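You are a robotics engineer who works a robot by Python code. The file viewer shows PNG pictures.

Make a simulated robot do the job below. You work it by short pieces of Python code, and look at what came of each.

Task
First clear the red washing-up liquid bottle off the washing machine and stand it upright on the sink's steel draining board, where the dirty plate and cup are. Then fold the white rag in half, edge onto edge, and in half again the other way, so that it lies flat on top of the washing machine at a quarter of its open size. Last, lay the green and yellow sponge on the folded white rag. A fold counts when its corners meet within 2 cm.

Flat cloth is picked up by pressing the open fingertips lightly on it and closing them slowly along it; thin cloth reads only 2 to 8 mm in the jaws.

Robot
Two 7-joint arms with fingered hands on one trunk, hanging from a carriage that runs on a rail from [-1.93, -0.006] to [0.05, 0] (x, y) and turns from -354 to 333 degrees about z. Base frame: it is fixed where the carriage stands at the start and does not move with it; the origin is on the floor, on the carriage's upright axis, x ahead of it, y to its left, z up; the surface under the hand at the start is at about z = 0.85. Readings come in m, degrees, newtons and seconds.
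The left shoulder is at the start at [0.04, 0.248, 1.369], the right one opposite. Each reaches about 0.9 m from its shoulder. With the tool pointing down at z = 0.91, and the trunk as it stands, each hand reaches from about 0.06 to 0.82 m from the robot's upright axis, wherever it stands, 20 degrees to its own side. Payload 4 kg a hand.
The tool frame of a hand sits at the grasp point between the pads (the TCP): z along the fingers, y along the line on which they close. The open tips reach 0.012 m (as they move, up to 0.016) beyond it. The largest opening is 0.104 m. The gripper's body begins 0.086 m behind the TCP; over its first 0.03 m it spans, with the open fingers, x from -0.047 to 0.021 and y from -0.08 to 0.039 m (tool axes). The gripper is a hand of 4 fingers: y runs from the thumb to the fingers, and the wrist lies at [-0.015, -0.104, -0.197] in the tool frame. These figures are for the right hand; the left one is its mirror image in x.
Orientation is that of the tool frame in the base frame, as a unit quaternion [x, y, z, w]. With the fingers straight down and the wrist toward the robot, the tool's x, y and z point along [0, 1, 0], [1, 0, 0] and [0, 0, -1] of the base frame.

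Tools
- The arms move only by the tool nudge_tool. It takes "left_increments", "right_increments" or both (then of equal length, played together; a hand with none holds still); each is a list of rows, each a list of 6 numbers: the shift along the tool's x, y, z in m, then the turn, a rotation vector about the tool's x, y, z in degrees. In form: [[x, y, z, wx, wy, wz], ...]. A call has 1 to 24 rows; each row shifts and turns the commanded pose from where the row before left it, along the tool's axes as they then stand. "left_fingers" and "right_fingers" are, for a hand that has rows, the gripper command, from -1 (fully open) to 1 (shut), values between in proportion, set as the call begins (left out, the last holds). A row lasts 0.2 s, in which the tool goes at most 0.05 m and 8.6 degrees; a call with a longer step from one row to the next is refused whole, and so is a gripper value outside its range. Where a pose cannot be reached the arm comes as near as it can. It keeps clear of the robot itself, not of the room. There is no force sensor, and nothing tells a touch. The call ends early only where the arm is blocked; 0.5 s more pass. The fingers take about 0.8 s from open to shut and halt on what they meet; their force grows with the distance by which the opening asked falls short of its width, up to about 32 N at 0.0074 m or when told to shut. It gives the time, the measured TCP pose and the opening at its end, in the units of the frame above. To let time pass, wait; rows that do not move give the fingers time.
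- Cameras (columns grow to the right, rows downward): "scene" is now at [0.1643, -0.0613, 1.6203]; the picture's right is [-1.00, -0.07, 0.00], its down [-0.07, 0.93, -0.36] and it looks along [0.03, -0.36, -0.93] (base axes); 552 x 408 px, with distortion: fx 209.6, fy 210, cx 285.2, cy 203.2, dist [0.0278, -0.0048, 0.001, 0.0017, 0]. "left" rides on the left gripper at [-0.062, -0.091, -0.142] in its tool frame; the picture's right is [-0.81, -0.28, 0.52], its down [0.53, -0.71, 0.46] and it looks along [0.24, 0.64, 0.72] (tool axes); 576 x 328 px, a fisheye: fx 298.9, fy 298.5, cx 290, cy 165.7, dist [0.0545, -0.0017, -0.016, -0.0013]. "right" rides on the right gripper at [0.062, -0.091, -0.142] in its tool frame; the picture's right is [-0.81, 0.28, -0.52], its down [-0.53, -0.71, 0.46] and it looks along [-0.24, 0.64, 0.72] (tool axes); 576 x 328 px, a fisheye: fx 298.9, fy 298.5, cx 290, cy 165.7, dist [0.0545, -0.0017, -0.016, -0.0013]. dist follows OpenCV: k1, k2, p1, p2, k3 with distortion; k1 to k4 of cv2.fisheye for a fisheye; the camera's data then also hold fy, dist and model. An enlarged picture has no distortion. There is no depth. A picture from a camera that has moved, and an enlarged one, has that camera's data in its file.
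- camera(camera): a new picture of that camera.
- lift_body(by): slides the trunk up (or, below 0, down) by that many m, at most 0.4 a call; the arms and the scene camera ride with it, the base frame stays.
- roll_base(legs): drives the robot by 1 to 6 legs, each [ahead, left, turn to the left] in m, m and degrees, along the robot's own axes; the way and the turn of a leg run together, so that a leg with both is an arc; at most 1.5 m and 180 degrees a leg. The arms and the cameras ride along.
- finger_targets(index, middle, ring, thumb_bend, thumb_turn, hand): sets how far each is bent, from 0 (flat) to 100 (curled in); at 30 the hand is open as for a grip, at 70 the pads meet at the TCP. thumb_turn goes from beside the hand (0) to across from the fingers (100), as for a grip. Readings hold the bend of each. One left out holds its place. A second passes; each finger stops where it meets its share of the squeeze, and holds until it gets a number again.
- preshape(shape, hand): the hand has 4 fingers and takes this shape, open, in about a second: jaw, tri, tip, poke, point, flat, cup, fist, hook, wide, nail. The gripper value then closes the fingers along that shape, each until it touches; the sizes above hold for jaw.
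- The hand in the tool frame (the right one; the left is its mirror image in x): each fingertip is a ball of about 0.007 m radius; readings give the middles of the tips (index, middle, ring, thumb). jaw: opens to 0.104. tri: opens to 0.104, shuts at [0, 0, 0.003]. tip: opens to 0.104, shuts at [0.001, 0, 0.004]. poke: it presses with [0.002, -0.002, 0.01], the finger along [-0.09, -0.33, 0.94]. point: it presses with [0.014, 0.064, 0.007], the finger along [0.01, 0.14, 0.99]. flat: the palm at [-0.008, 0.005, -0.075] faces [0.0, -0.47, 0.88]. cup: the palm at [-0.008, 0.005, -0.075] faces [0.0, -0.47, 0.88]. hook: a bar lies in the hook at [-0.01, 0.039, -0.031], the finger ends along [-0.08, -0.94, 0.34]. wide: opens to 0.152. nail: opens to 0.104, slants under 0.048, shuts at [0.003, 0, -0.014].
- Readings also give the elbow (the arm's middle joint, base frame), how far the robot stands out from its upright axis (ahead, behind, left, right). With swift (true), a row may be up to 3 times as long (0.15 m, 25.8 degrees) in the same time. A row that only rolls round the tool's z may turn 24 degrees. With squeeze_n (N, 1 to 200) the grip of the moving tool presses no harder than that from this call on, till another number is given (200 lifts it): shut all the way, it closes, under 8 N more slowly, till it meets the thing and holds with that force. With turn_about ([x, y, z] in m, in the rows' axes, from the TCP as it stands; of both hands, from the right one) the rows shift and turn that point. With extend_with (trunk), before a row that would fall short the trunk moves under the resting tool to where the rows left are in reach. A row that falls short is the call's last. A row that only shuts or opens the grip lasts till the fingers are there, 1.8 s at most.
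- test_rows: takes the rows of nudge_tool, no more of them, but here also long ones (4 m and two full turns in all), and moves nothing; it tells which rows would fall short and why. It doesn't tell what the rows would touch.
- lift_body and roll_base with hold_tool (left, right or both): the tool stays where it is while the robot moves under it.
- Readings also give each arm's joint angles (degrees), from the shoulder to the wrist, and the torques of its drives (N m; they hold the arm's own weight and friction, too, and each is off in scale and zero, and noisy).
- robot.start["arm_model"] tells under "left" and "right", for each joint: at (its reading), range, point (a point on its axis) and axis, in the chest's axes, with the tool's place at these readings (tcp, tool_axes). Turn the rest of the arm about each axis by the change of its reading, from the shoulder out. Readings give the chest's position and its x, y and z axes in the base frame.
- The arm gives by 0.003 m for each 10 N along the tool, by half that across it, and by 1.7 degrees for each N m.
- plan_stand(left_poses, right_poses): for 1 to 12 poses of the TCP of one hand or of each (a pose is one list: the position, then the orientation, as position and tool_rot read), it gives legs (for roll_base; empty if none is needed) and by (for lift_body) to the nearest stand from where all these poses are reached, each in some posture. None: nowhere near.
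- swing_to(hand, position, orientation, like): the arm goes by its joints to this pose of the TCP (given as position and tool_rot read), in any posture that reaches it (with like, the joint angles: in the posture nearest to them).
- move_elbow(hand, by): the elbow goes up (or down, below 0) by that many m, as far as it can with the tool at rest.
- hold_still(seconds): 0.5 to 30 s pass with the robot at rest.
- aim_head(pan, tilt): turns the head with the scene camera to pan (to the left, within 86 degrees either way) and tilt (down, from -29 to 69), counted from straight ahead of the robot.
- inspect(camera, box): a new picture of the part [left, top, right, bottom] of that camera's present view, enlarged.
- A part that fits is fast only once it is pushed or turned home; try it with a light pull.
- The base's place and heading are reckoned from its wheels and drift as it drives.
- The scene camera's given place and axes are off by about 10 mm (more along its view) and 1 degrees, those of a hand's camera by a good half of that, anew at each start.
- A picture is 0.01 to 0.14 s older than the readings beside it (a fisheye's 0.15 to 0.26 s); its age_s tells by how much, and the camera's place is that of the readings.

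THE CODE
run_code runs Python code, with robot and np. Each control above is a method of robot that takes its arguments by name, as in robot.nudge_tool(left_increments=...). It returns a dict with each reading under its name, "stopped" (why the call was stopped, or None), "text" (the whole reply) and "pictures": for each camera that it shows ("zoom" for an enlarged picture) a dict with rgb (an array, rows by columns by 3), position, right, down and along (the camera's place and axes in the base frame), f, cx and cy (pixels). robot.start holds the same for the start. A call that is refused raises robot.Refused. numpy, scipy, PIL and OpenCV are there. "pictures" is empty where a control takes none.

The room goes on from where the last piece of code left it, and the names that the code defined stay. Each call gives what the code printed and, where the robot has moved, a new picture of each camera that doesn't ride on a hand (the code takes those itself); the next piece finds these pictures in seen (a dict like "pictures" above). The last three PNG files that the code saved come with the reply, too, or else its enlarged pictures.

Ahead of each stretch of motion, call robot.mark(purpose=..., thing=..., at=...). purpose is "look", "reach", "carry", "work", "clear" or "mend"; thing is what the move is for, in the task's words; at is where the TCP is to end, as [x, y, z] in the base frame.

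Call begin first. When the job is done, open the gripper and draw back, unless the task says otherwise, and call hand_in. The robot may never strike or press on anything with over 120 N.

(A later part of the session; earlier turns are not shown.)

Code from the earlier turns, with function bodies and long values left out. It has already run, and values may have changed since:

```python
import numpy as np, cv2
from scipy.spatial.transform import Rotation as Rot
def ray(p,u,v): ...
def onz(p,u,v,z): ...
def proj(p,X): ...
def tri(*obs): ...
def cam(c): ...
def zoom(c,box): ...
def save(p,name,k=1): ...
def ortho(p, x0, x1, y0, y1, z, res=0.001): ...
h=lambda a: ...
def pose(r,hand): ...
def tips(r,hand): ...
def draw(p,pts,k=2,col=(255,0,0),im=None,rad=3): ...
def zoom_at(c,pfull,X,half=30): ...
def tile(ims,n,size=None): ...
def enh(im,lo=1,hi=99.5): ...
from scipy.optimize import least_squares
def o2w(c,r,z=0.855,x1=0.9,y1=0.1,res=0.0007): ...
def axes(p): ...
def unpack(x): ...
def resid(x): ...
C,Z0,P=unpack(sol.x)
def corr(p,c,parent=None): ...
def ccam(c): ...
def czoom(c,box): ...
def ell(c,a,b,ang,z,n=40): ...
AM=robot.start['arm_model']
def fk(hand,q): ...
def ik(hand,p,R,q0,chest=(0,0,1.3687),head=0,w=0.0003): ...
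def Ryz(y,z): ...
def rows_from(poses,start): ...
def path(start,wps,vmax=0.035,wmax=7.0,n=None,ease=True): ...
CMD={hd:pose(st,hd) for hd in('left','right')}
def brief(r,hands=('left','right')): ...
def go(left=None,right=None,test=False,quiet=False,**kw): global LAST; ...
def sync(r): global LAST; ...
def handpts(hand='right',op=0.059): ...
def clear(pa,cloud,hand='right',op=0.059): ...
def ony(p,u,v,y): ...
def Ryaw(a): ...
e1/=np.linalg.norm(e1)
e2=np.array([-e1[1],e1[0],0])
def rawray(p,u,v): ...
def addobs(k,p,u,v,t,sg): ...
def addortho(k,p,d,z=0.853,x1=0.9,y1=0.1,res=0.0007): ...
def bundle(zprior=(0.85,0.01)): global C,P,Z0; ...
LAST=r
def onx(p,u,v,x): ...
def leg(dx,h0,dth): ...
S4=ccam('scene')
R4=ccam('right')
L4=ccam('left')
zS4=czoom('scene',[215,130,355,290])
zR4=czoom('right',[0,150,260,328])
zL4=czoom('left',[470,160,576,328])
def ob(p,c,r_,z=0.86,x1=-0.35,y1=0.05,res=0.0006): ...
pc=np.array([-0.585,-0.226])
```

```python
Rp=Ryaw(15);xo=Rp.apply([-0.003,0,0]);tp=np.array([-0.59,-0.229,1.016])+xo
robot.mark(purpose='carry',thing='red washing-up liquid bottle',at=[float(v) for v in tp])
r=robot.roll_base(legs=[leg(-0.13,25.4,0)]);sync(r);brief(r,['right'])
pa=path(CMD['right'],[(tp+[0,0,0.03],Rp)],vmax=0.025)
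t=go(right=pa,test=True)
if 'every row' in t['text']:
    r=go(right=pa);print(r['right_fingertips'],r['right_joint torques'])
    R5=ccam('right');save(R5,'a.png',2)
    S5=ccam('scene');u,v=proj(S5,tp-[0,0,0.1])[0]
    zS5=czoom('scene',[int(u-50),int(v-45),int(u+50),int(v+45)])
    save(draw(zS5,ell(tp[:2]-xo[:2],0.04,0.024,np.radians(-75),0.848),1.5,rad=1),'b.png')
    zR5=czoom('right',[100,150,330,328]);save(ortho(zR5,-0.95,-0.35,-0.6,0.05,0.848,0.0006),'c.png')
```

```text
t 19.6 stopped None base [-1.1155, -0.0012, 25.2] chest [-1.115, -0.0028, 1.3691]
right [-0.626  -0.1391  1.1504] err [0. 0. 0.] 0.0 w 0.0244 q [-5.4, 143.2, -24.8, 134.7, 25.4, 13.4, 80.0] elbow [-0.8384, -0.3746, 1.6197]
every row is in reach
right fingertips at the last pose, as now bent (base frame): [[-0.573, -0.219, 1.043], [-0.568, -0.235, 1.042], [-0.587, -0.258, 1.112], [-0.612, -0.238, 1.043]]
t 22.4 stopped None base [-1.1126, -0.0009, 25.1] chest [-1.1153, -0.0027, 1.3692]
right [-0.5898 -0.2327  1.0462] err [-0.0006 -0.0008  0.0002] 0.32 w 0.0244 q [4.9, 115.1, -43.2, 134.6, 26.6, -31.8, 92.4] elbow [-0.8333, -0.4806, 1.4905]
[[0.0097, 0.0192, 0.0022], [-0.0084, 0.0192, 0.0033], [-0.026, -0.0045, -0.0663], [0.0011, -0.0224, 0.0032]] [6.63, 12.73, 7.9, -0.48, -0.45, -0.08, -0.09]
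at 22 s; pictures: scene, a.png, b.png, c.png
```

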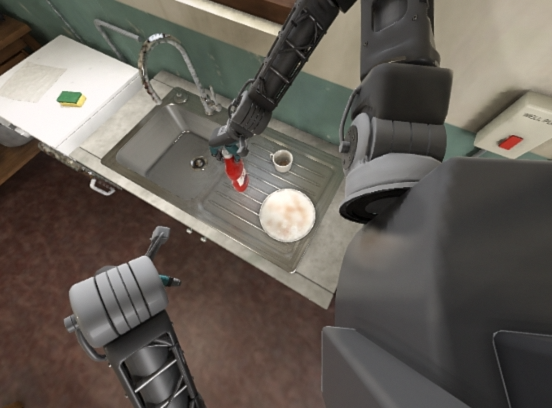

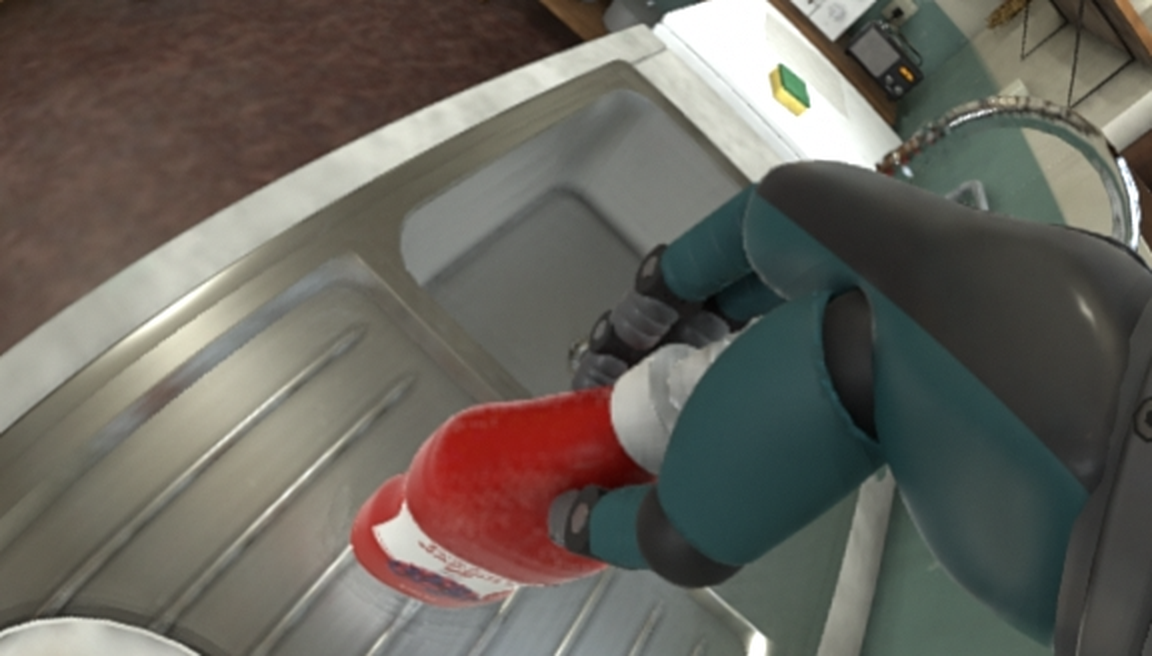

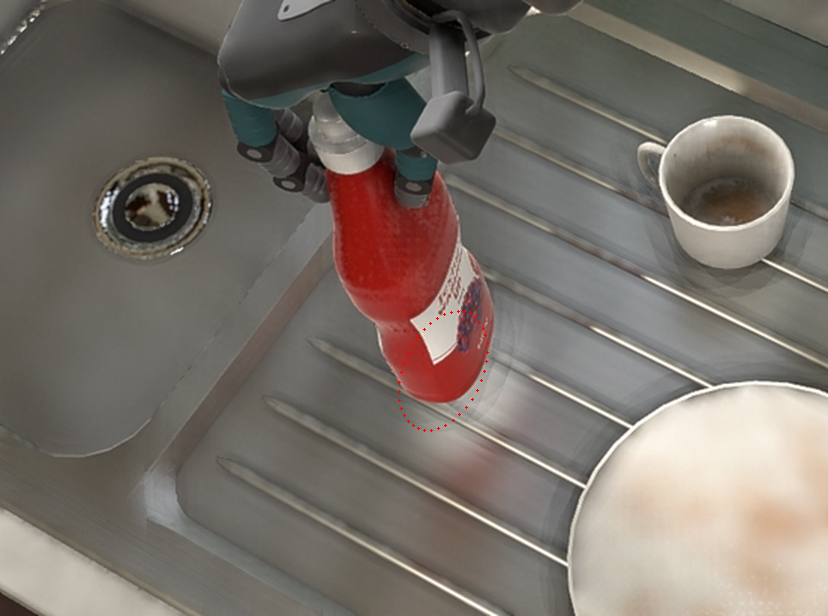

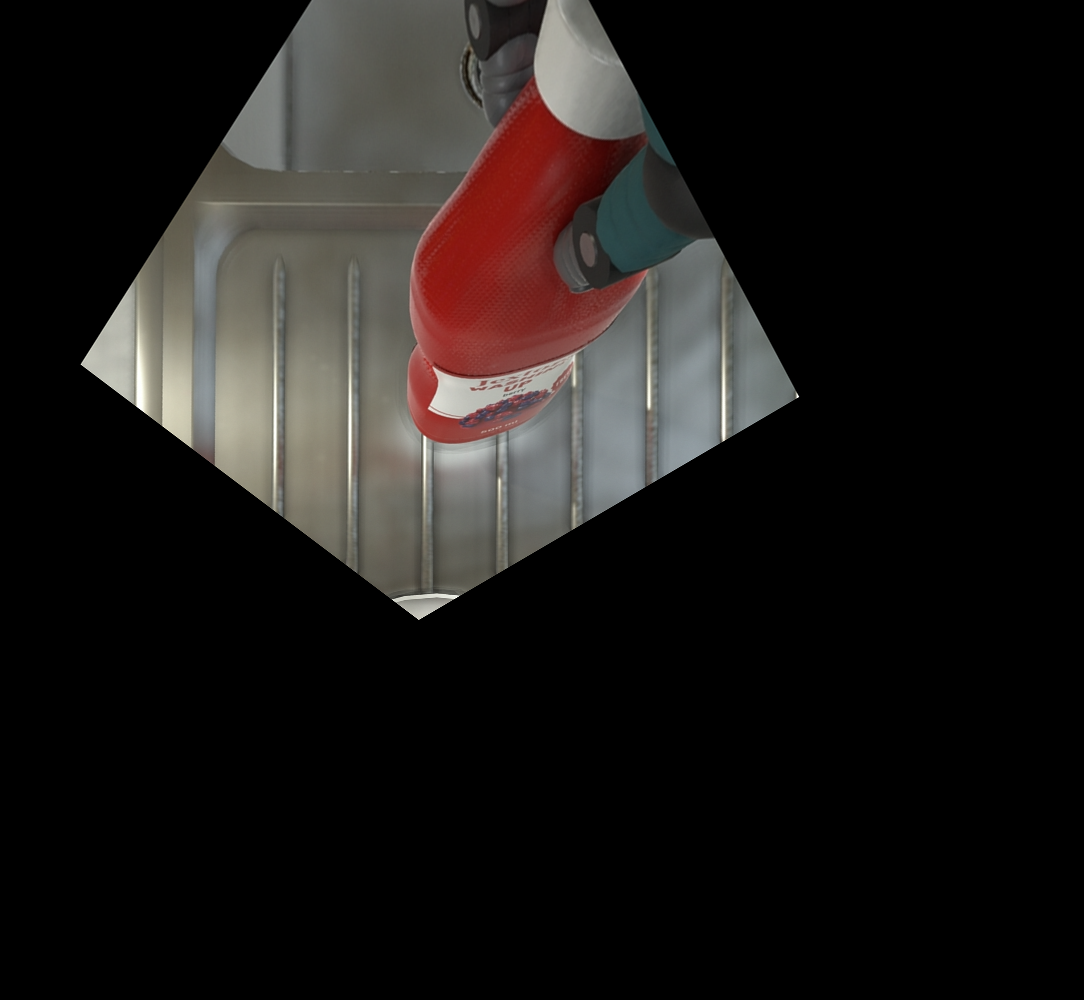

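```python
ref=czoom('right',[160,180,300,320])
def zline(hand,zs): 
    p,R=CMD[hand];return [(np.r_[p[:2],z],R) for z in zs]
r=go(right=zline('right',[1.038,1.028,1.021,1.016,1.0125]));print(r['right_fingertips'],r['right_joint torques'])
now=czoom('right',[160,180,300,320]);save(np.hstack([ref['rgb'],now['rgb']]),'a.png')
zS6=czoom('scene',[int(u-30),int(v-15),int(u+30),int(v+35)]);save(zS6,'b.png',1.5)
```

```text
t 23.8 stopped None base [-1.1126, -0.0009, 25.1] chest [-1.1149, -0.003, 1.3694]
right [-0.5868 -0.2322  1.0194] err [ 0.0024 -0.0003  0.0069] 0.27 w 0.0248 q [3.9, 109.3, -44.6, 132.0, 22.3, -33.6, 92.1] elbow [-0.8247, -0.4898, 1.4598]
[[0.0083, 0.0181, 0.0027], [-0.0091, 0.0193, 0.0035], [-0.0247, -0.004, -0.0655], [0.0004, -0.0229, 0.0025]] [2.63, 11.53, 4.38, -0.66, -0.1, -0.23, -0.22]
at 24 s; pictures: scene, a.png, b.png
```

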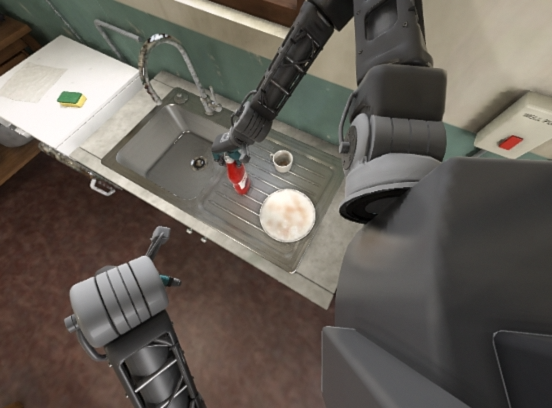

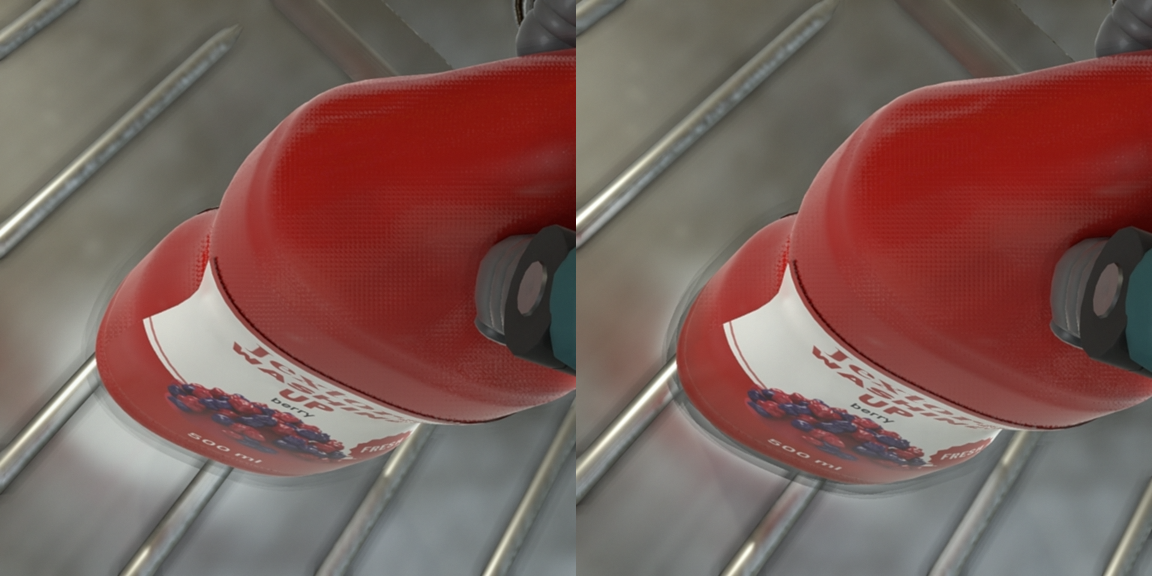

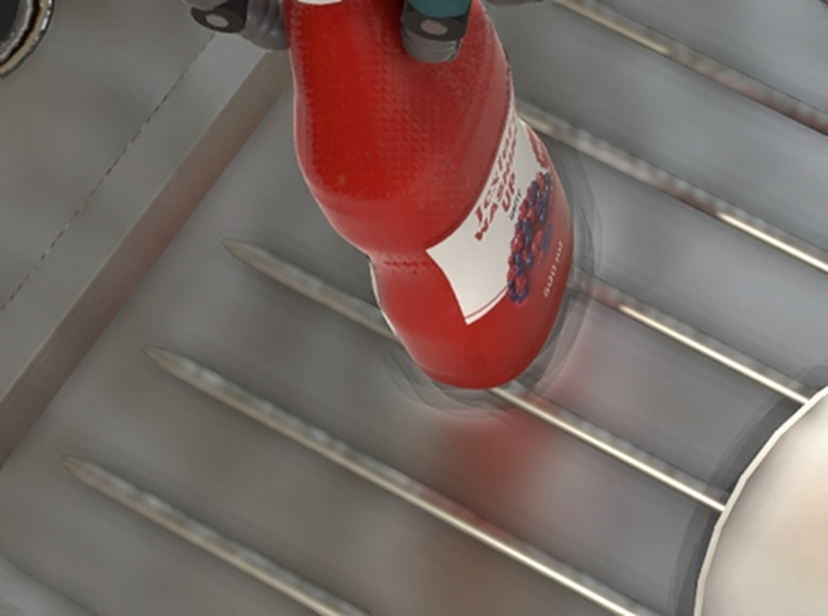

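```python
robot.mark(purpose='clear',thing='red washing-up liquid bottle',at=[-0.589,-0.232,1.115])
p,R=CMD['right']
r=go(right=zline('right',[1.0185]),quiet=True)
r=go(right=zline('right',[1.0185,1.0185,1.0185,1.024,1.04,1.065,1.092,1.11,1.117]),right_fingers=-0.7);print(r['right_fingertips'],r['right_bend'])
R6=ccam('right');save(R6,'a.png',2)
zS6=czoom('scene',[int(u-50),int(v-45),int(u+50),int(v+45)]);save(zS6,'b.png',1.5)
```

```text
t 27.4 stopped None base [-1.1126, -0.0009, 25.1] chest [-1.1141, -0.003, 1.369]
right [-0.588  -0.2326  1.1164] err [ 0.0012 -0.0007 -0.0006] 0.32 w 0.089 q [6.2, 131.0, -37.8, 138.3, 40.3, -23.6, 91.1] elbow [-0.8596, -0.4419, 1.569]
[[0.0083, 0.0507, 0.0042], [-0.0081, 0.0517, 0.0043], [-0.0254, -0.0065, -0.0553], [0.0002, -0.0529, 0.0033]] [37.0, 36.0, 95.0, 36.0, 98.0]
at 27 s; pictures: scene, a.png, b.png
```

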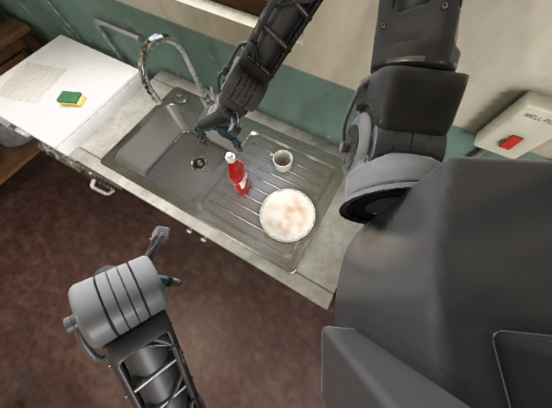

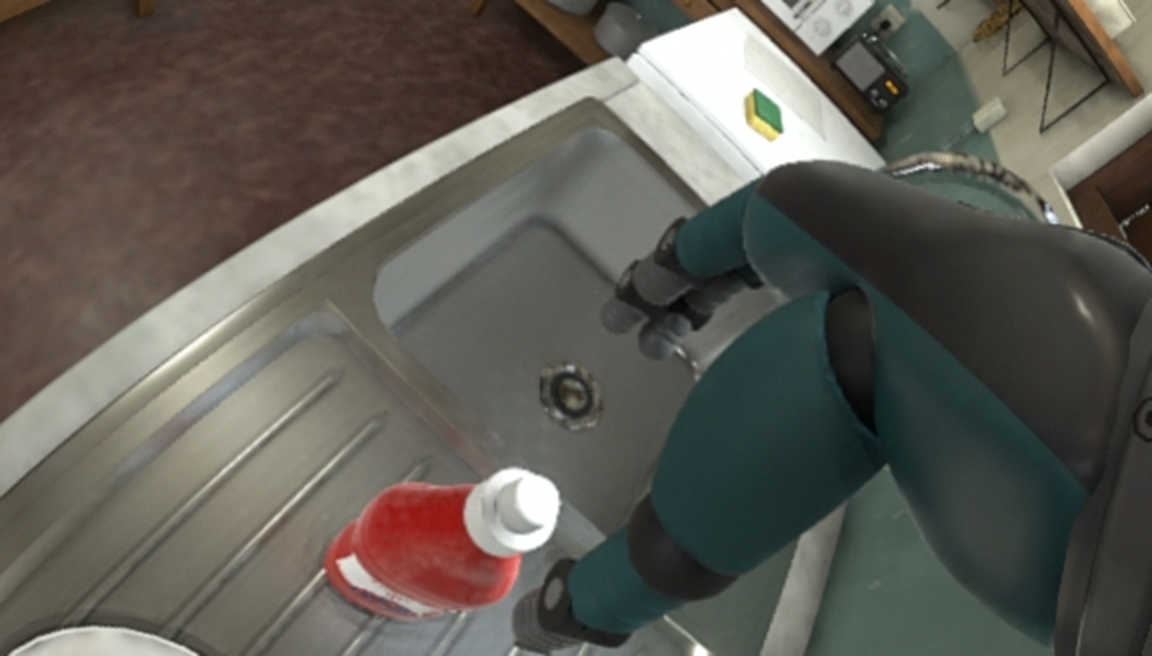

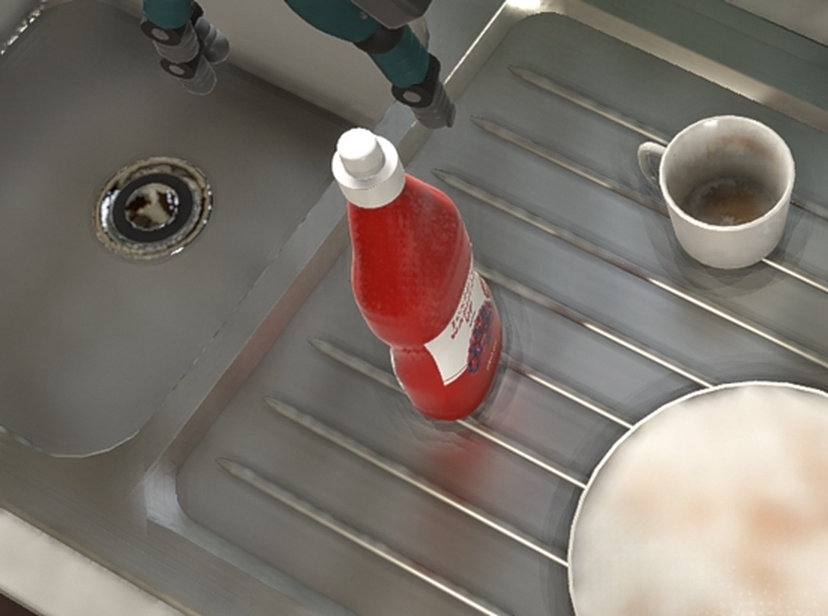

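```python
for n in('fL','fR','nL','nR'): print(n,P[n])
def Rt(yaw,tilt=0,roll=0):
    # tilt>0: fingertips swing toward tool +y; roll about tool y
    return Ryaw(yaw)*Rot.from_euler('x',-tilt,degrees=True)*Rot.from_euler('y',roll,degrees=True)
def PS(l=None,r_=None):
    a={}
    if l: a['left_poses']=[[float(v) for v in np.r_[p,R.as_quat()]] for p,R in l]
    if r_: a['right_poses']=[[float(v) for v in np.r_[p,R.as_quat()]] for p,R in r_]
    o=robot.plan_stand(**a);return o.get('legs'),o.get('by')
gl=P['fL']-0.02*e1-0.025*e2+[0,0,0.010];gr=P['fR']-0.02*e1+0.025*e2+[0,0,0.010];print(gl,gr)
print('L',PS(l=[(gl,Rt(15))]),'R',PS(r_=[(gr,Rt(15))]))
for tl_ in(5,10,20,30): print(tl_,PS([(gl,Rt(15,tl_))],[(gr,Rt(15,tl_))]))
for z in(0.7,0.5,0.35): print(z,PS(l=[(np.array([-0.5,0.4,z]),Rt(15))]))
def chest(bx,hd,dz): return (bx,0,1.369+dz)
qL0=[60,40,-40,60,0,-40,50];
def best(hand,p,R,ch,hd,seeds=8):
    out=[];rs=np.random.RandomState(0)
    for i in range(seeds):
        q0=np.array([50,35,-40,70,0,0,0.])+rs.randn(7)*[20,15,40,20,60,40,60]
        q,e,er,pts=ik(hand,p,R,q0,ch,hd,w=1e-4);out.append((round(e+er*0.003,4),q.round(0),pts[3]))
    out.sort(key=lambda t:t[0]);return out
for dz in(0,-0.08,-0.15):
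    for hd in(-8,-3,2):
        sL=np.array([0.05,0,1.369+dz])+Rot.from_euler('z',hd,degrees=True).apply([0.04,0.248,0]);sR=np.array([0.05,0,1.369+dz])+Rot.from_euler('z',hd,degrees=True).apply([0.04,-0.248,0])
        wl=gl+Rt(15).apply([0.015,-0.104,-0.197]);wr=gr+Rt(15).apply([-0.015,-0.104,-0.197])
        print(dz,hd,np.linalg.norm(wl-sL).round(3),np.linalg.norm(wr-sR).round(3))
for q4 in(2,15,30,45):
    pts=fk('left',[0,0,0,q4,0,0,0])[2];print(q4,np.linalg.norm(pts[5]-pts[1]))
```

```text
fL [ 0.7528 -0.0634  0.8546]
fR [ 0.8176 -0.2948  0.8546]
nL [ 0.5248 -0.1262  0.8546]
nR [ 0.5898 -0.3571  0.8546]
[ 0.7402 -0.0928  0.8646] [ 0.7917 -0.2759  0.8646]
L ([[1.053, -0.4888, 0.0], [0.0, 0.0, -60.0]], -0.1) R ([[1.0467, -0.4859, 0.0]], -0.2)
5 ([[1.053, -0.4888, 0.0], [0.0, 0.0, -30.0]], -0.3)
10 ([[1.053, -0.4888, 0.0], [0.0, 0.0, -30.0]], -0.3)
20 ([[1.053, -0.4888, 0.0], [0.0, 0.0, -30.0]], -0.3)
30 ([[1.053, -0.4888, 0.0], [0.0, 0.0, -30.0]], -0.3)
0.7 ([[0.1211, -0.0563, 0.0]], -0.2)
0.5 ([[0.1916, -0.089, 0.0]], -0.3)
0.35 ([[0.4452, -0.2067, 0.0]], -0.3)
0 -8 0.69 0.713
0 -3 0.708 0.694
0 2 0.726 0.675
-0.08 -8 0.658 0.682
-0.08 -3 0.677 0.662
-0.08 2 0.696 0.642
-0.15 -8 0.637 0.662
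-0.15 -3 0.657 0.641
-0.15 2 0.677 0.621
2 0.6769980654763925
15 0.6782817059766681
30 0.6689488551622512
45 0.6481892908747433
at 27 s; pictures: scene
```

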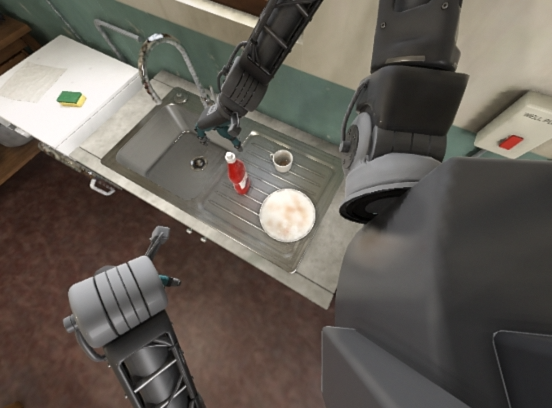

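```python
ch=np.array(LAST['chest position']);Hh=Rot.from_euler('z',25.1,degrees=True)
def cf(p): return ch+Hh.apply(p)
CMD['left']=pose(LAST,'left')
# left hand pointing to the right (-y of chest), brought under the trunk, then raised
Rl=Hh*Ryz([0,-0.47,-0.88],[0,-0.88,0.47])
Rl=Hh*Ryz([0.88,-0.47,0],[-0.47,-0.88,0])
wp=[(cf([0.35,0.1,-0.5]),Hh*Ryaw(0)),(cf([0.15,0.05,-0.62]),Hh*Ryaw(-60)),(cf([0.0,0.0,-0.55]),Hh*Ryz([0,-0.47,-0.88],[0,-0.88,0.47]))]
wp+=[(cf([0.0,0.0,z]),wp[2][1]) for z in np.arange(-0.50,-0.1,0.025)]
print([(i+1,round(w[0][2]-ch[2],3)) for i,w in enumerate(wp)])
go(left=wp,test=True)
```

```text
[(1, np.float64(-0.5)), (2, np.float64(-0.62)), (3, np.float64(-0.55)), (4, np.float64(-0.5)), (5, np.float64(-0.475)), (6, np.float64(-0.45)), (7, np.float64(-0.425)), (8, np.float64(-0.4)), (9, np.float64(-0.375)), (10, np.float64(-0.35)), (11, np.float64(-0.325)), (12, np.float64(-0.3)), (13, np.float64(-0.275)), (14, np.float64(-0.25)), (15, np.float64(-0.225)), (16, np.float64(-0.2)), (17, np.float64(-0.175)), (18, np.float64(-0.15)), (19, np.float64(-0.125))]
left hand would fall short: row 14, 15, 16, 17, 18, 19 (row 14: joint 4 at its end (1 is at the shoulder); short by 0.011 m and 0.0 degrees; the last pose is in reach with the trunk moved by 0.15 m; with extend_with the robot looks for a place from which the rows are in reach)
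left fingertips at the last pose, as now bent (base frame): [[-1.095, -0.027, 1.195], [-1.11, -0.035, 1.195], [-1.127, -0.039, 1.192], [-1.125, 0.022, 1.298]]
at 27 s; pictures: scene
```

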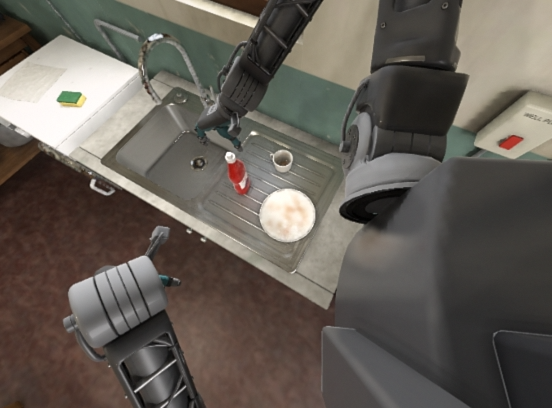

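```python
Rq=Hh*Ryz([-0.87,0.5,0],[-0.5,-0.87,0])
Rq=Hh*Ryz([0.3,-0.95,0],[-0.95,-0.3,0])
for zz in(-0.05,-0.12,-0.18,-0.22,-0.26,-0.30,-0.36):
    wp=[(cf([0.40,0.0,-0.25]),Hh*Rt(-60,30)),(cf([0.25,-0.05,zz]),Rq)]+[(cf([x,-0.03,zz]),Rq) for x in(0.2,0.16,0.12,0.08,0.04,0.0,-0.04)]
    t=robot.test_rows(left_increments=rows_from(wp,CMD['left']));print(zz,t['text'].split('\n')[0][:260])
```

```text
-0.05 left hand would fall short: row 6, 7, 8, 9 (row 6: joint 4 at its end (1 is at the shoulder); short by 0.038 m and 0.0 degrees; the last pose is in reach with the trunk moved by 0.2 m; with extend_with the robot looks for a place from which the rows are in rea
-0.12 left hand would fall short: row 6, 7, 8, 9 (row 6: the arm would meet the robot's body; short by 0.038 m and 0.0 degrees; the last pose is in reach with the trunk moved by 0.15 m; with extend_with the robot looks for a place from which the rows are in reach)
-0.18 left hand would fall short: row 8, 9 (row 8: the arm would meet the robot's body; short by 0.03 m and 0.0 degrees; the last pose is in reach with the trunk moved by 0.1 m; with extend_with the robot looks for a place from which the rows are in reach)
-0.22 left hand would fall short: row 9 (row 9: the arm would meet the robot's body; short by 0.02 m and 0.0 degrees; the last pose is in reach with the trunk moved by 0.05 m; with extend_with the robot looks for a place from which the rows are in reach)
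-0.26 every row is in reach
-0.3 every row is in reach
-0.36 every row is in reach
at 27 s; pictures: scene
```

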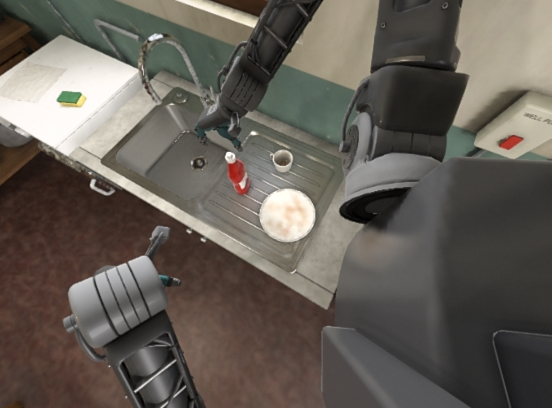

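```python
CH=(0.05,0,1.169);HD=-4.5
def ik_sw(hand,p,R,q0,ch,hd,elb):
    H=Rot.from_euler('z',hd,degrees=True);pl=H.inv().apply(np.array(p)-np.array(ch));Rl=H.inv()*R
    rg=np.array(AM[hand]['range']);q0=np.clip(q0,rg[:,0]+.01,rg[:,1]-.01)
    def f(q):
        pp,RR,pts=fk(hand,q);return np.r_[(pp-pl)*100,(Rl.inv()*RR).as_rotvec()*20,(pts[3][2]-elb)*3]
    s=least_squares(f,q0,bounds=(rg[:,0],rg[:,1]));pp,RR,pts=fk(hand,s.x)
    return s.x,np.linalg.norm(pp-pl),np.degrees((Rl.inv()*RR).magnitude()),H.apply(pts)+np.array(ch)
pl_=P['nL']+0.04*e1-0.025*e2+[0,0,0.02];pr_=P['nR']+0.04*e1+0.025*e2+[0,0,0.02]
mL=(P['nL']+P['fL'])/2*0.5+P['nL']*0.5-0.02*e2+[0,0,0.01];mR=(P['nR']+P['fR'])/2*0.5+P['nR']*0.5+0.04*e2+[0,0,0.02]
seqR=[(gr+[0,0,0.1],Rt(20)),(gr,Rt(20)),((gr+pr_)/2+[0,0,0.09],Rt(20,12)),(pr_,Rt(20,25)),(mL,Rt(105)),(mR,Rt(105,25)),(np.array([0.38,-0.22,0.87]),Rt(110))]
for elb in(-0.12,-0.06,0.0):
    q=np.array([70,35,-60,60,0,-50,70.])
    print('elb',elb)
    for p_,R_ in seqR:
        q,e,er,pts=ik_sw('right',p_,R_,q,CH,HD,elb);print(q.round(0),round(e,4),round(er,1),pts[3])
q=np.array(LAST['left_joint angles'])
for p_,R_ in[(np.array([0.5,-0.09,0.96]),Rt(0)),(gl+[0,0,0.1],Rt(10)),(gl,Rt(10)),((gl+pl_)/2+[0,0,0.09],Rt(10,12)),(pl_,Rt(10,25))]:
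    q,e,er,pts=ik('left',p_,R_,q,CH,HD);print('L',q.round(0),round(e,4),round(er,1),pts[3])
```

```text
elb -0.12
[ 63.  10. -15.  53.  31. -78. -17.] 0.0 0.0 [ 0.3643 -0.3244  1.049 ]
[ 63.  21. -47.  48.  56. -59. -10.] 0.0 0.0 [ 0.3489 -0.3702  1.049 ]
[ 55.  47. -46.  90.  60. -57.   7.] 0.0 0.0 [ 0.2582 -0.4885  1.049 ]
[ 30.  66. -44. 108.  46. -25.  23.] 0.0 0.0 [ 0.1418 -0.5452  1.049 ]
[ 63.  30. -65.  77. 100. -81. -71.] 0.0 0.0 [ 0.3277 -0.4107  1.049 ]
[  70.   15.   -5.   11.   64. -114. -115.] 0.002 0.6 [ 0.3685 -0.3564  1.0901]
[ 36.  64. -47. 123. 102. -79. -67.] 0.0 0.0 [ 0.1603 -0.5401  1.049 ]
elb -0.06
[ 76.  26. -59.  53.  67. -64.  -4.] 0.0 0.0 [ 0.3566 -0.3946  1.109 ]
[ 78.  27. -84.  48.  85. -46.  -5.] 0.0 0.0 [ 0.3561 -0.3957  1.109 ]
[ 71.  54. -70.  90.  69. -46.  14.] 0.0 0.0 [ 0.2579 -0.5105  1.109 ]
[ 60.  72. -81. 108.  33. -18.  47.] 0.0 0.0 [ 0.1616 -0.5578  1.109 ]
[ 78.  33. -88.  77. 117. -70. -74.] 0.0 0.0 [ 0.3398 -0.424   1.109 ]
[  74.   20.  -73.   10.  130. -108. -116.] 0.002 0.6 [ 0.3695 -0.3558  1.0932]
[ 62.  70. -76. 123. 110. -69. -70.] 0.0 0.0 [ 0.175  -0.5535  1.109 ]
elb 0.0
[ 90.  30. -92.  53.  92. -52.  -2.] 0.0 0.0 [ 0.3557 -0.4083  1.169 ]
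[  93.   24. -121.   48.  118.  -34.   -9.] 0.0 0.0 [ 0.3677 -0.3844  1.169 ]
[ 91.  55. -97.  90.  77. -36.  18.] 0.0 0.0 [ 0.2615 -0.5148  1.169 ]
[  97.   69. -124.  108.    3.  -14.   87.] 0.0 0.0 [ 0.1874 -0.5549  1.169 ]
[  92.   31. -110.   77.  -45.   61.   98.] 0.0 0.0 [ 0.351  -0.4164  1.169 ]
[  81.   18. -147.   12.   20.  106.   58.] 0.002 0.6 [ 0.3694 -0.3585  1.0969]
[  95.   69. -112.  123.  -61.   59.  105.] 0.0 0.0 [ 0.1921 -0.5531  1.169 ]
L [  56.    8.  -63.  112.   21. -115.   73.] 0.0 0.0 [0.3858 0.2389 0.9964]
L [ 72.  -4. -58.  56.  22. -88.  61.] 0.0 0.0 [0.4156 0.1697 1.0858]
L [ 65.  -5. -62.  52.  19. -79.  64.] 0.0 0.0 [0.4014 0.168  1.046 ]
L [ 64.   1. -66.  83.  10. -99.  74.] 0.0 0.0 [0.4037 0.1964 1.0376]
L [  55.    0.  -82.   92.   -8. -103.   89.] 0.0 0.0 [0.374  0.1956 0.9851]
at 27 s; pictures: none, as the robot has not moved
```

```python
CH=(0.05,0,1.269);HD=-4.0
gl=P['fL']-0.025*e1-0.022*e2+[0,0,0.010];gr=P['fR']-0.025*e1+0.022*e2+[0,0,0.010]
pl_=P['nL']+0.04*e1-0.022*e2+[0,0,0.02];pr_=P['nR']+0.04*e1+0.022*e2+[0,0,0.02]
stage=(np.array([0.62,-0.29,0.98]),Rt(15))
Hf=Rot.from_euler('z',HD,degrees=True);Hs=Rot.from_euler('z',33,degrees=True);chs=np.array([-0.15,0,1.369])
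qnow=np.array(LAST['right_joint angles'])
for elb in(-0.24,-0.21,-0.18):
    qs,e,er,pts=ik_sw('right',*stage,np.array([50,20,-20,80,30,-80,0.]),CH,HD,elb);print('stage',qs.round(0),e,pts[3])
    q=qs
    for p_,R_ in path(stage,[(gr+[0,0,0.04],Rt(15)),(gr,Rt(15))],n=8): q,e,er,pts=ik('right',p_,R_,q,CH,HD)
    print('  pick',q.round(0),round(e,4),pts[3])
    for p_,R_ in path((gr,Rt(15)),[((gr+pr_)/2+[0,0,0.08],Rt(15,10)),(pr_,Rt(15,22))],n=12): q,e,er,pts=ik('right',p_,R_,q,CH,HD)
    print('  place',q.round(0),round(e,4),pts[3])
    if elb==-0.21:
        QS=qs
        for t in np.linspace(0,1,9):
            pp,RR,pts=fk('right',qnow+(qs-qnow)*t);print('   swing',Hs.apply(pp)+chs,'elb',Hs.apply(pts[3])+chs,'wr',Hs.apply(pts[5])+chs,Hs.apply(RR.apply([0,0,1])))
q=np.array(LAST['left_joint angles'])
for p_,R_ in[(gl+[0,0,0.04],Rt(5)),(gl,Rt(5)),((gl+pl_)/2+[0,0,0.08],Rt(5,10)),(pl_,Rt(5,22))]:
    q,e,er,pts=ik('left',p_,R_,q,CH,HD);print('L',q.round(0),round(e,4),round(er,1),pts[3])
```

```text
stage [ 27.  31. -16. 104.  37. -82.   4.] 6.723351508168686e-14 [ 0.2149 -0.4189  1.029 ]
  pick [ 52.  11. -24.  40.  35. -53. -16.] 0.0 [ 0.3394 -0.3211  1.0957]
  place [  4.  31.  -8. 100.  41. -40. -11.] 0.0 [ 0.1113 -0.4161  0.9909]
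stage [ 30.  39. -24. 104.  43. -76.  10.] 1.023951298512e-15 [ 0.2145 -0.4554  1.059 ]
  pick [ 54.  14. -32.  40.  42. -51. -13.] 0.0 [ 0.3403 -0.3329  1.1024]
  place [  6.  40. -16. 100.  40. -34.   0.] 0.0 [ 0.1163 -0.4566  1.0203]
   swing [ 0.403  -0.1538  1.118 ] elb [ 0.1611 -0.4007  1.5692] wr [ 0.3123 -0.2079  1.3151] [ 0.001   0.0001 -1.    ]
   swing [ 0.4369 -0.1332  1.1149] elb [ 0.1786 -0.43    1.5153] wr [ 0.334  -0.1938  1.3039] [ 0.0784  0.011  -0.9969]
   swing [ 0.4661 -0.1114  1.1112] elb [ 0.1956 -0.4459  1.4564] wr [ 0.3546 -0.1759  1.294 ] [ 0.1351  0.016  -0.9907]
   swing [ 0.4893 -0.0872  1.1061] elb [ 0.2118 -0.4477  1.3955] wr [ 0.3737 -0.1541  1.2855] [ 0.1671  0.0155 -0.9858]
   swing [ 0.5054 -0.0592  1.0995] elb [ 0.2267 -0.4353  1.3356] wr [ 0.3909 -0.1281  1.2788] [ 0.173   0.0116 -0.9849]
   swing [ 0.5135 -0.026   1.0918] elb [ 0.2394 -0.4091  1.2796] wr [ 0.4057 -0.098   1.2741] [ 0.1541  0.0072 -0.988 ]
   swing [0.5124 0.0136 1.0847] elb [ 0.2491 -0.3707  1.2301] wr [ 0.4173 -0.0633  1.2719] [ 0.1145  0.0038 -0.9934]
   swing [0.5014 0.0597 1.0799] elb [ 0.2548 -0.3217  1.1894] wr [ 0.4249 -0.024   1.2727] [ 0.0606  0.0018 -0.9982]
   swing [0.4797 0.1114 1.08  ] elb [ 0.2554 -0.2647  1.159 ] wr [0.4273 0.0199 1.2772] [-0.  0. -1.]
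stage [ 35.  46. -33. 104.  48. -71.  15.] 1.89247439205462e-15 [ 0.2159 -0.4813  1.089 ]
  pick [ 56.  16. -40.  40.  48. -49. -11.] 0.0 [ 0.3417 -0.3423  1.1096]
  place [ 10.  47. -25. 100.  38. -30.  11.] 0.0 [ 0.1248 -0.4849  1.0487]
L [ 54.  -8. -49.  49.   5. -71.  55.] 0.0 0.0 [0.3713 0.1554 1.1001]
L [ 53. -10. -50.  43.   3. -66.  56.] 0.0 0.0 [0.3657 0.1467 1.0964]
L [ 44.  -3. -56.  80.  -7. -86.  63.] 0.0 0.0 [0.3421 0.1877 1.0504]
L [ 34.  -0. -71.  85. -26. -85.  80.] 0.0 0.0 [0.2937 0.2    1.0054]
at 27 s; pictures: none, as the robot has not moved
```

```python
QS,e,er,pts=ik_sw('right',*stage,np.array([50,20,-20,80,30,-80,0.]),CH,HD,-0.24)
robot.mark(purpose='reach',thing='white rag',at=[float(v) for v in gr])
bx=LAST['robot x, y, heading'][0]
r=robot.roll_base(legs=[leg(0.15,25.1,8),leg(-0.15-(bx+0.15),33.1,0)]);sync(r);brief(r);print(r['stands out'])
S7=ccam('scene');save(S7,'a.png',2)
```

```text
t 32.9 stopped None base [-0.1501, -0.0017, 32.2] chest [-0.15, 0.0007, 1.3686]
left [0.2662 0.1937 1.1534] err [0. 0. 0.] 0.0 w 0.1036 q [41.6, 0.6, -52.9, 112.7, 4.5, -114.9, 54.7] elbow [-0.044, 0.3337, 1.1372]
right [ 0.4001 -0.1632  1.1171] err [0. 0. 0.] 0.0 w 0.089 q [6.2, 130.9, -37.9, 138.2, 40.3, -23.6, 91.1] elbow [0.1531, -0.4059, 1.5683]
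[0.532, 0.094, 0.318, 0.584]
at 33 s; pictures: scene, a.png
```

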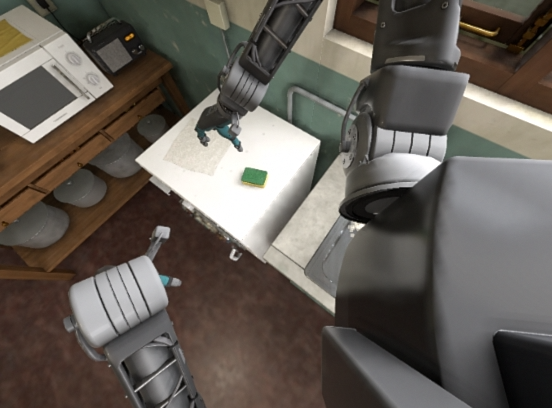

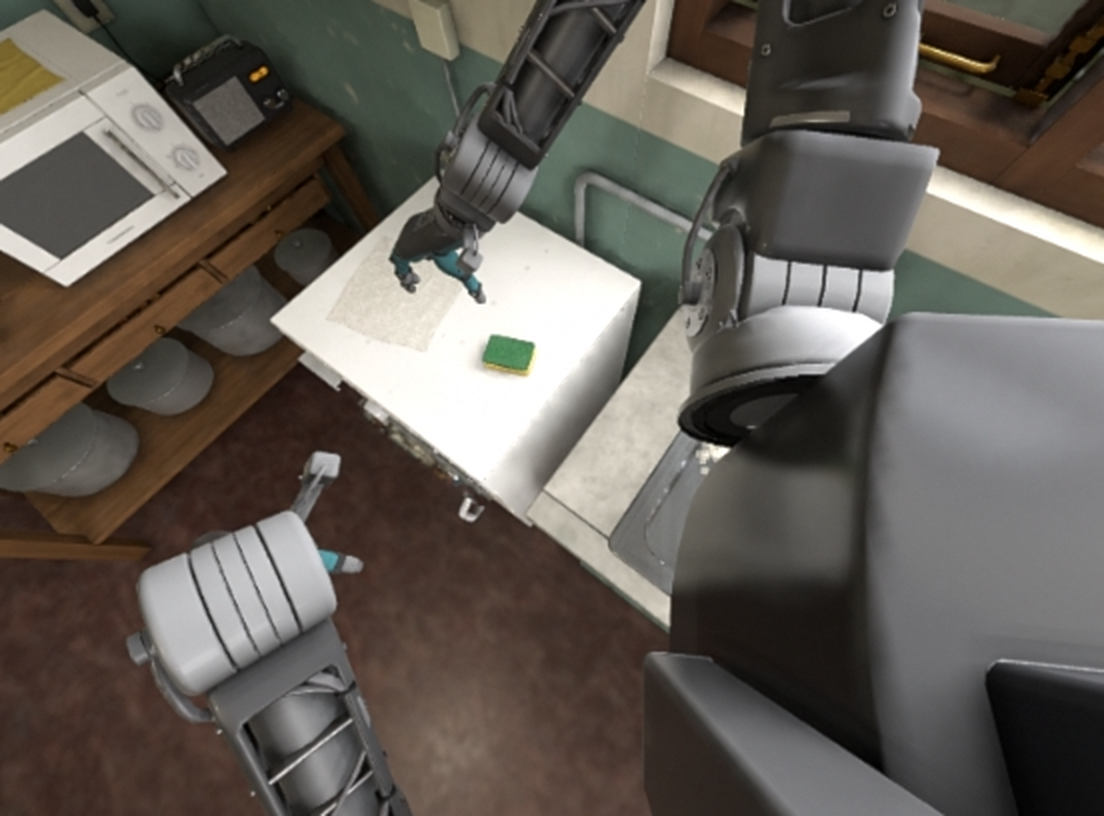

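```python
hd=LAST['robot x, y, heading'][2];Hs=Rot.from_euler('z',hd,degrees=True);chs=np.array(LAST['chest position'])
pp,RR,pts=fk('right',QS);tp=Hs.apply(pp)+chs;print(tp,QS)
r=robot.swing_to(hand='right',position=[float(v) for v in tp],orientation=[float(v) for v in (Hs*RR).as_quat()],like=[float(v) for v in QS]);sync(r);brief(r);print(r['stands out'])
```

```text
[0.4812 0.1033 1.0796] [ 26.685   30.6044 -15.7933 103.6166  37.0419 -81.8145   3.8439]
t 37.8 stopped None base [-0.1498, -0.0017, 32.2] chest [-0.1503, -0.0009, 1.3682]
left [0.2664 0.1936 1.1533] err [0. 0. 0.] 0.0 w 0.1036 q [41.7, 0.6, -52.9, 112.7, 4.5, -115.0, 54.7] elbow [-0.0413, 0.3352, 1.1373]
right [0.48   0.1025 1.0801] err [0. 0. 0.] 0.0 w 0.089 q [27.3, 31.0, -16.7, 103.5, 37.1, -81.6, 4.6] elbow [0.2318, -0.2433, 1.1281]
[0.666, 0.094, 0.318, 0.485]
at 38 s; pictures: scene
```

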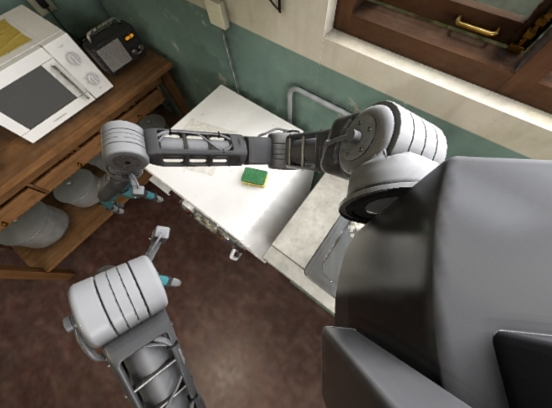

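```python
bx,by,hd=LAST['robot x, y, heading']
r=robot.roll_base(legs=[leg(0.048-bx,hd,HD-hd)]);sync(r);brief(r)
r=robot.lift_body(by=-0.10);sync(r);brief(r)
r=robot.aim_head(pan=-22,tilt=55);LAST=r
S8=ccam('scene');L8=ccam('left');R8=ccam('right')
pts_=[P[n] for n in P if n!='top']
save(draw(S8,pts_,rad=2),'a.png');save(np.vstack([draw(L8,pts_,rad=2),draw(R8,pts_,rad=2)]),'b.png')
```

```text
t 40.0 stopped None base [0.0479, 0.0001, -4.4] chest [0.0425, 0.0, 1.3693]
left [ 0.4942 -0.092   1.154 ] err [0. 0. 0.] 0.0 w 0.1036 q [41.7, 0.5, -52.9, 112.7, 4.5, -115.0, 54.7] elbow [0.3294, 0.2045, 1.1361]
right [ 0.6121 -0.2925  1.0803] err [0. 0. 0.] 0.0 w 0.089 q [27.2, 31.0, -16.7, 103.4, 37.1, -81.6, 4.6] elbow [0.2058, -0.4212, 1.1311]
t 41.8 stopped None base [0.0483, 0.0002, -4.4] chest [0.0432, -0.0002, 1.2687]
left [ 0.493  -0.0919  1.0551] err [0. 0. 0.] 0.0 w 0.1036 q [41.8, 0.6, -52.9, 112.8, 4.6, -115.1, 54.8] elbow [0.3316, 0.2049, 1.0384]
right [ 0.6128 -0.2929  0.9816] err [0. 0. 0.] 0.0 w 0.089 q [27.2, 31.0, -16.6, 103.5, 37.1, -81.7, 4.6] elbow [0.2077, -0.4191, 1.0315]
at 44 s; pictures: scene, a.png, b.png
```

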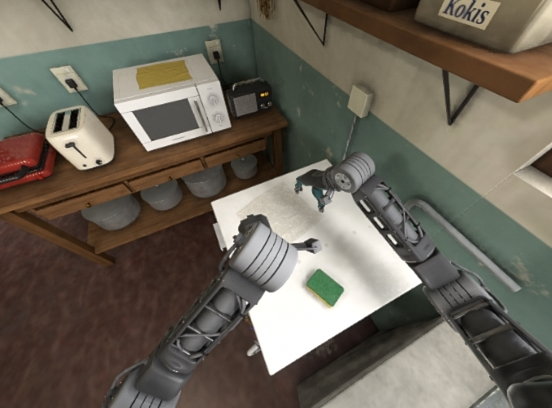

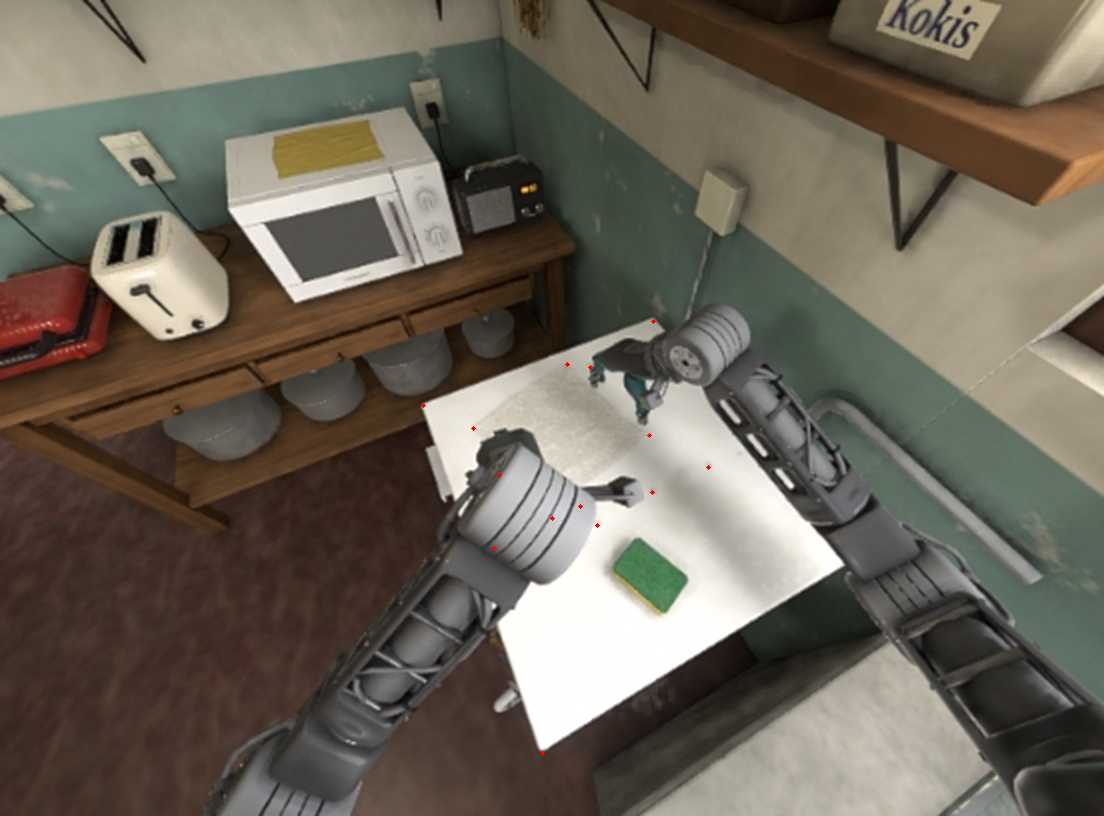

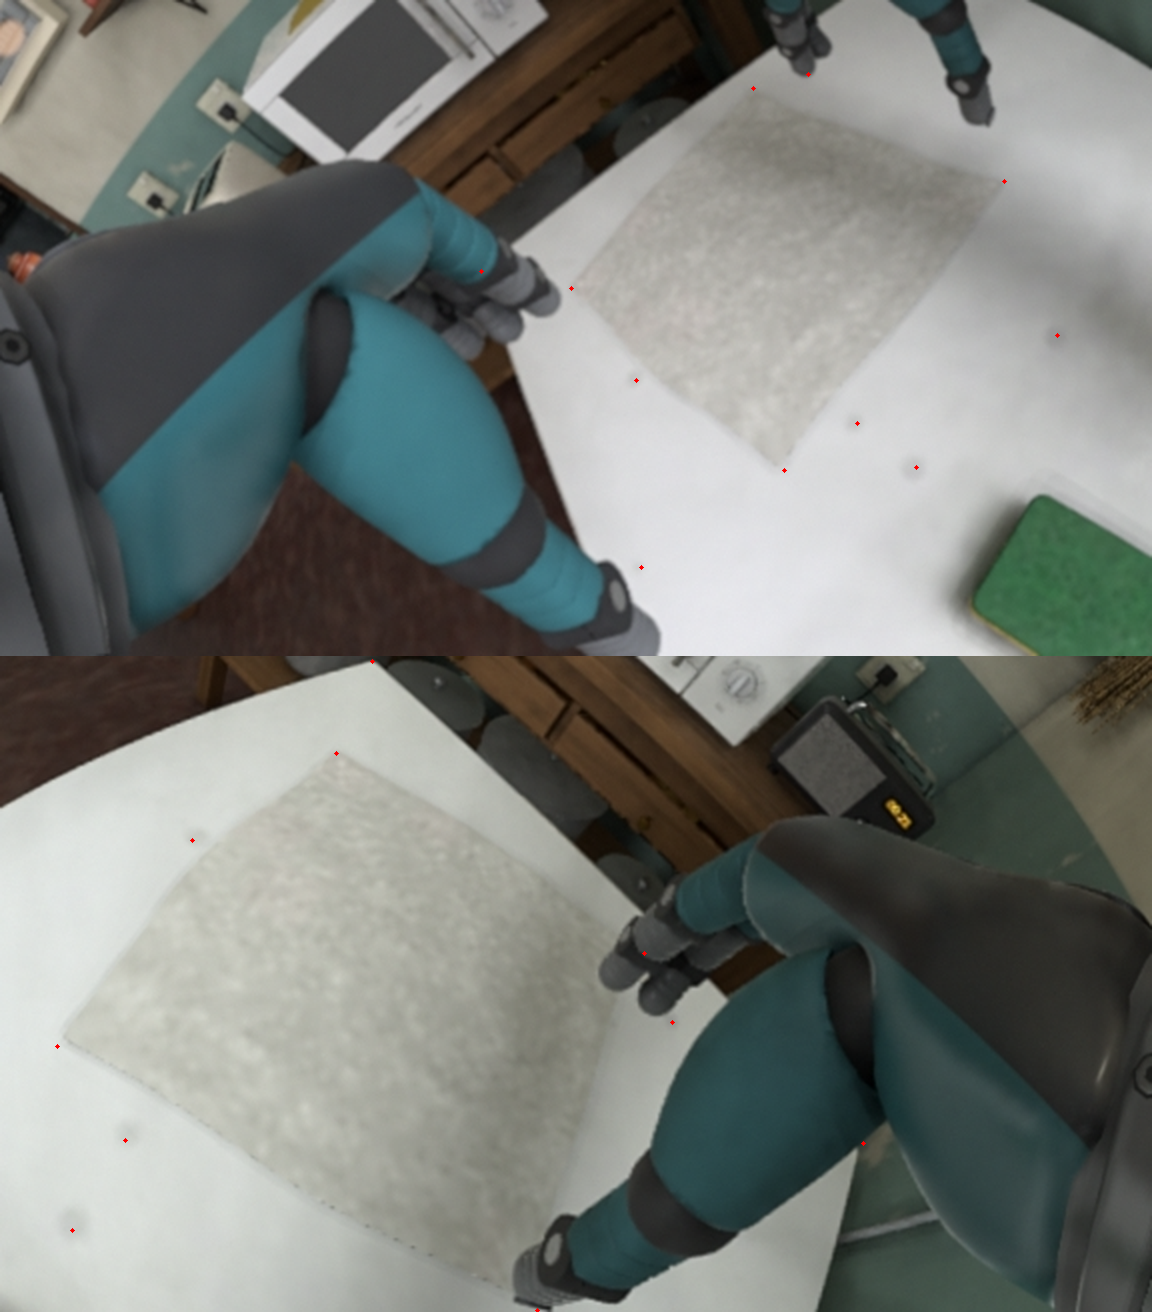

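```python
zL8=czoom('left',[275,30,515,245]);zR8=czoom('right',[20,30,330,328])
save(enh(ortho(zL8,0.48,0.88,-0.42,-0.0,0.852,0.0004)),'a.png');save(enh(ortho(zR8,0.48,0.88,-0.42,0.0,0.852,0.0004)),'b.png')
ze=czoom('right',[20,170,130,280]);save(ze,'c.png',1.5)
```

```text
at 44 s; pictures: a.png, b.png, c.png
```

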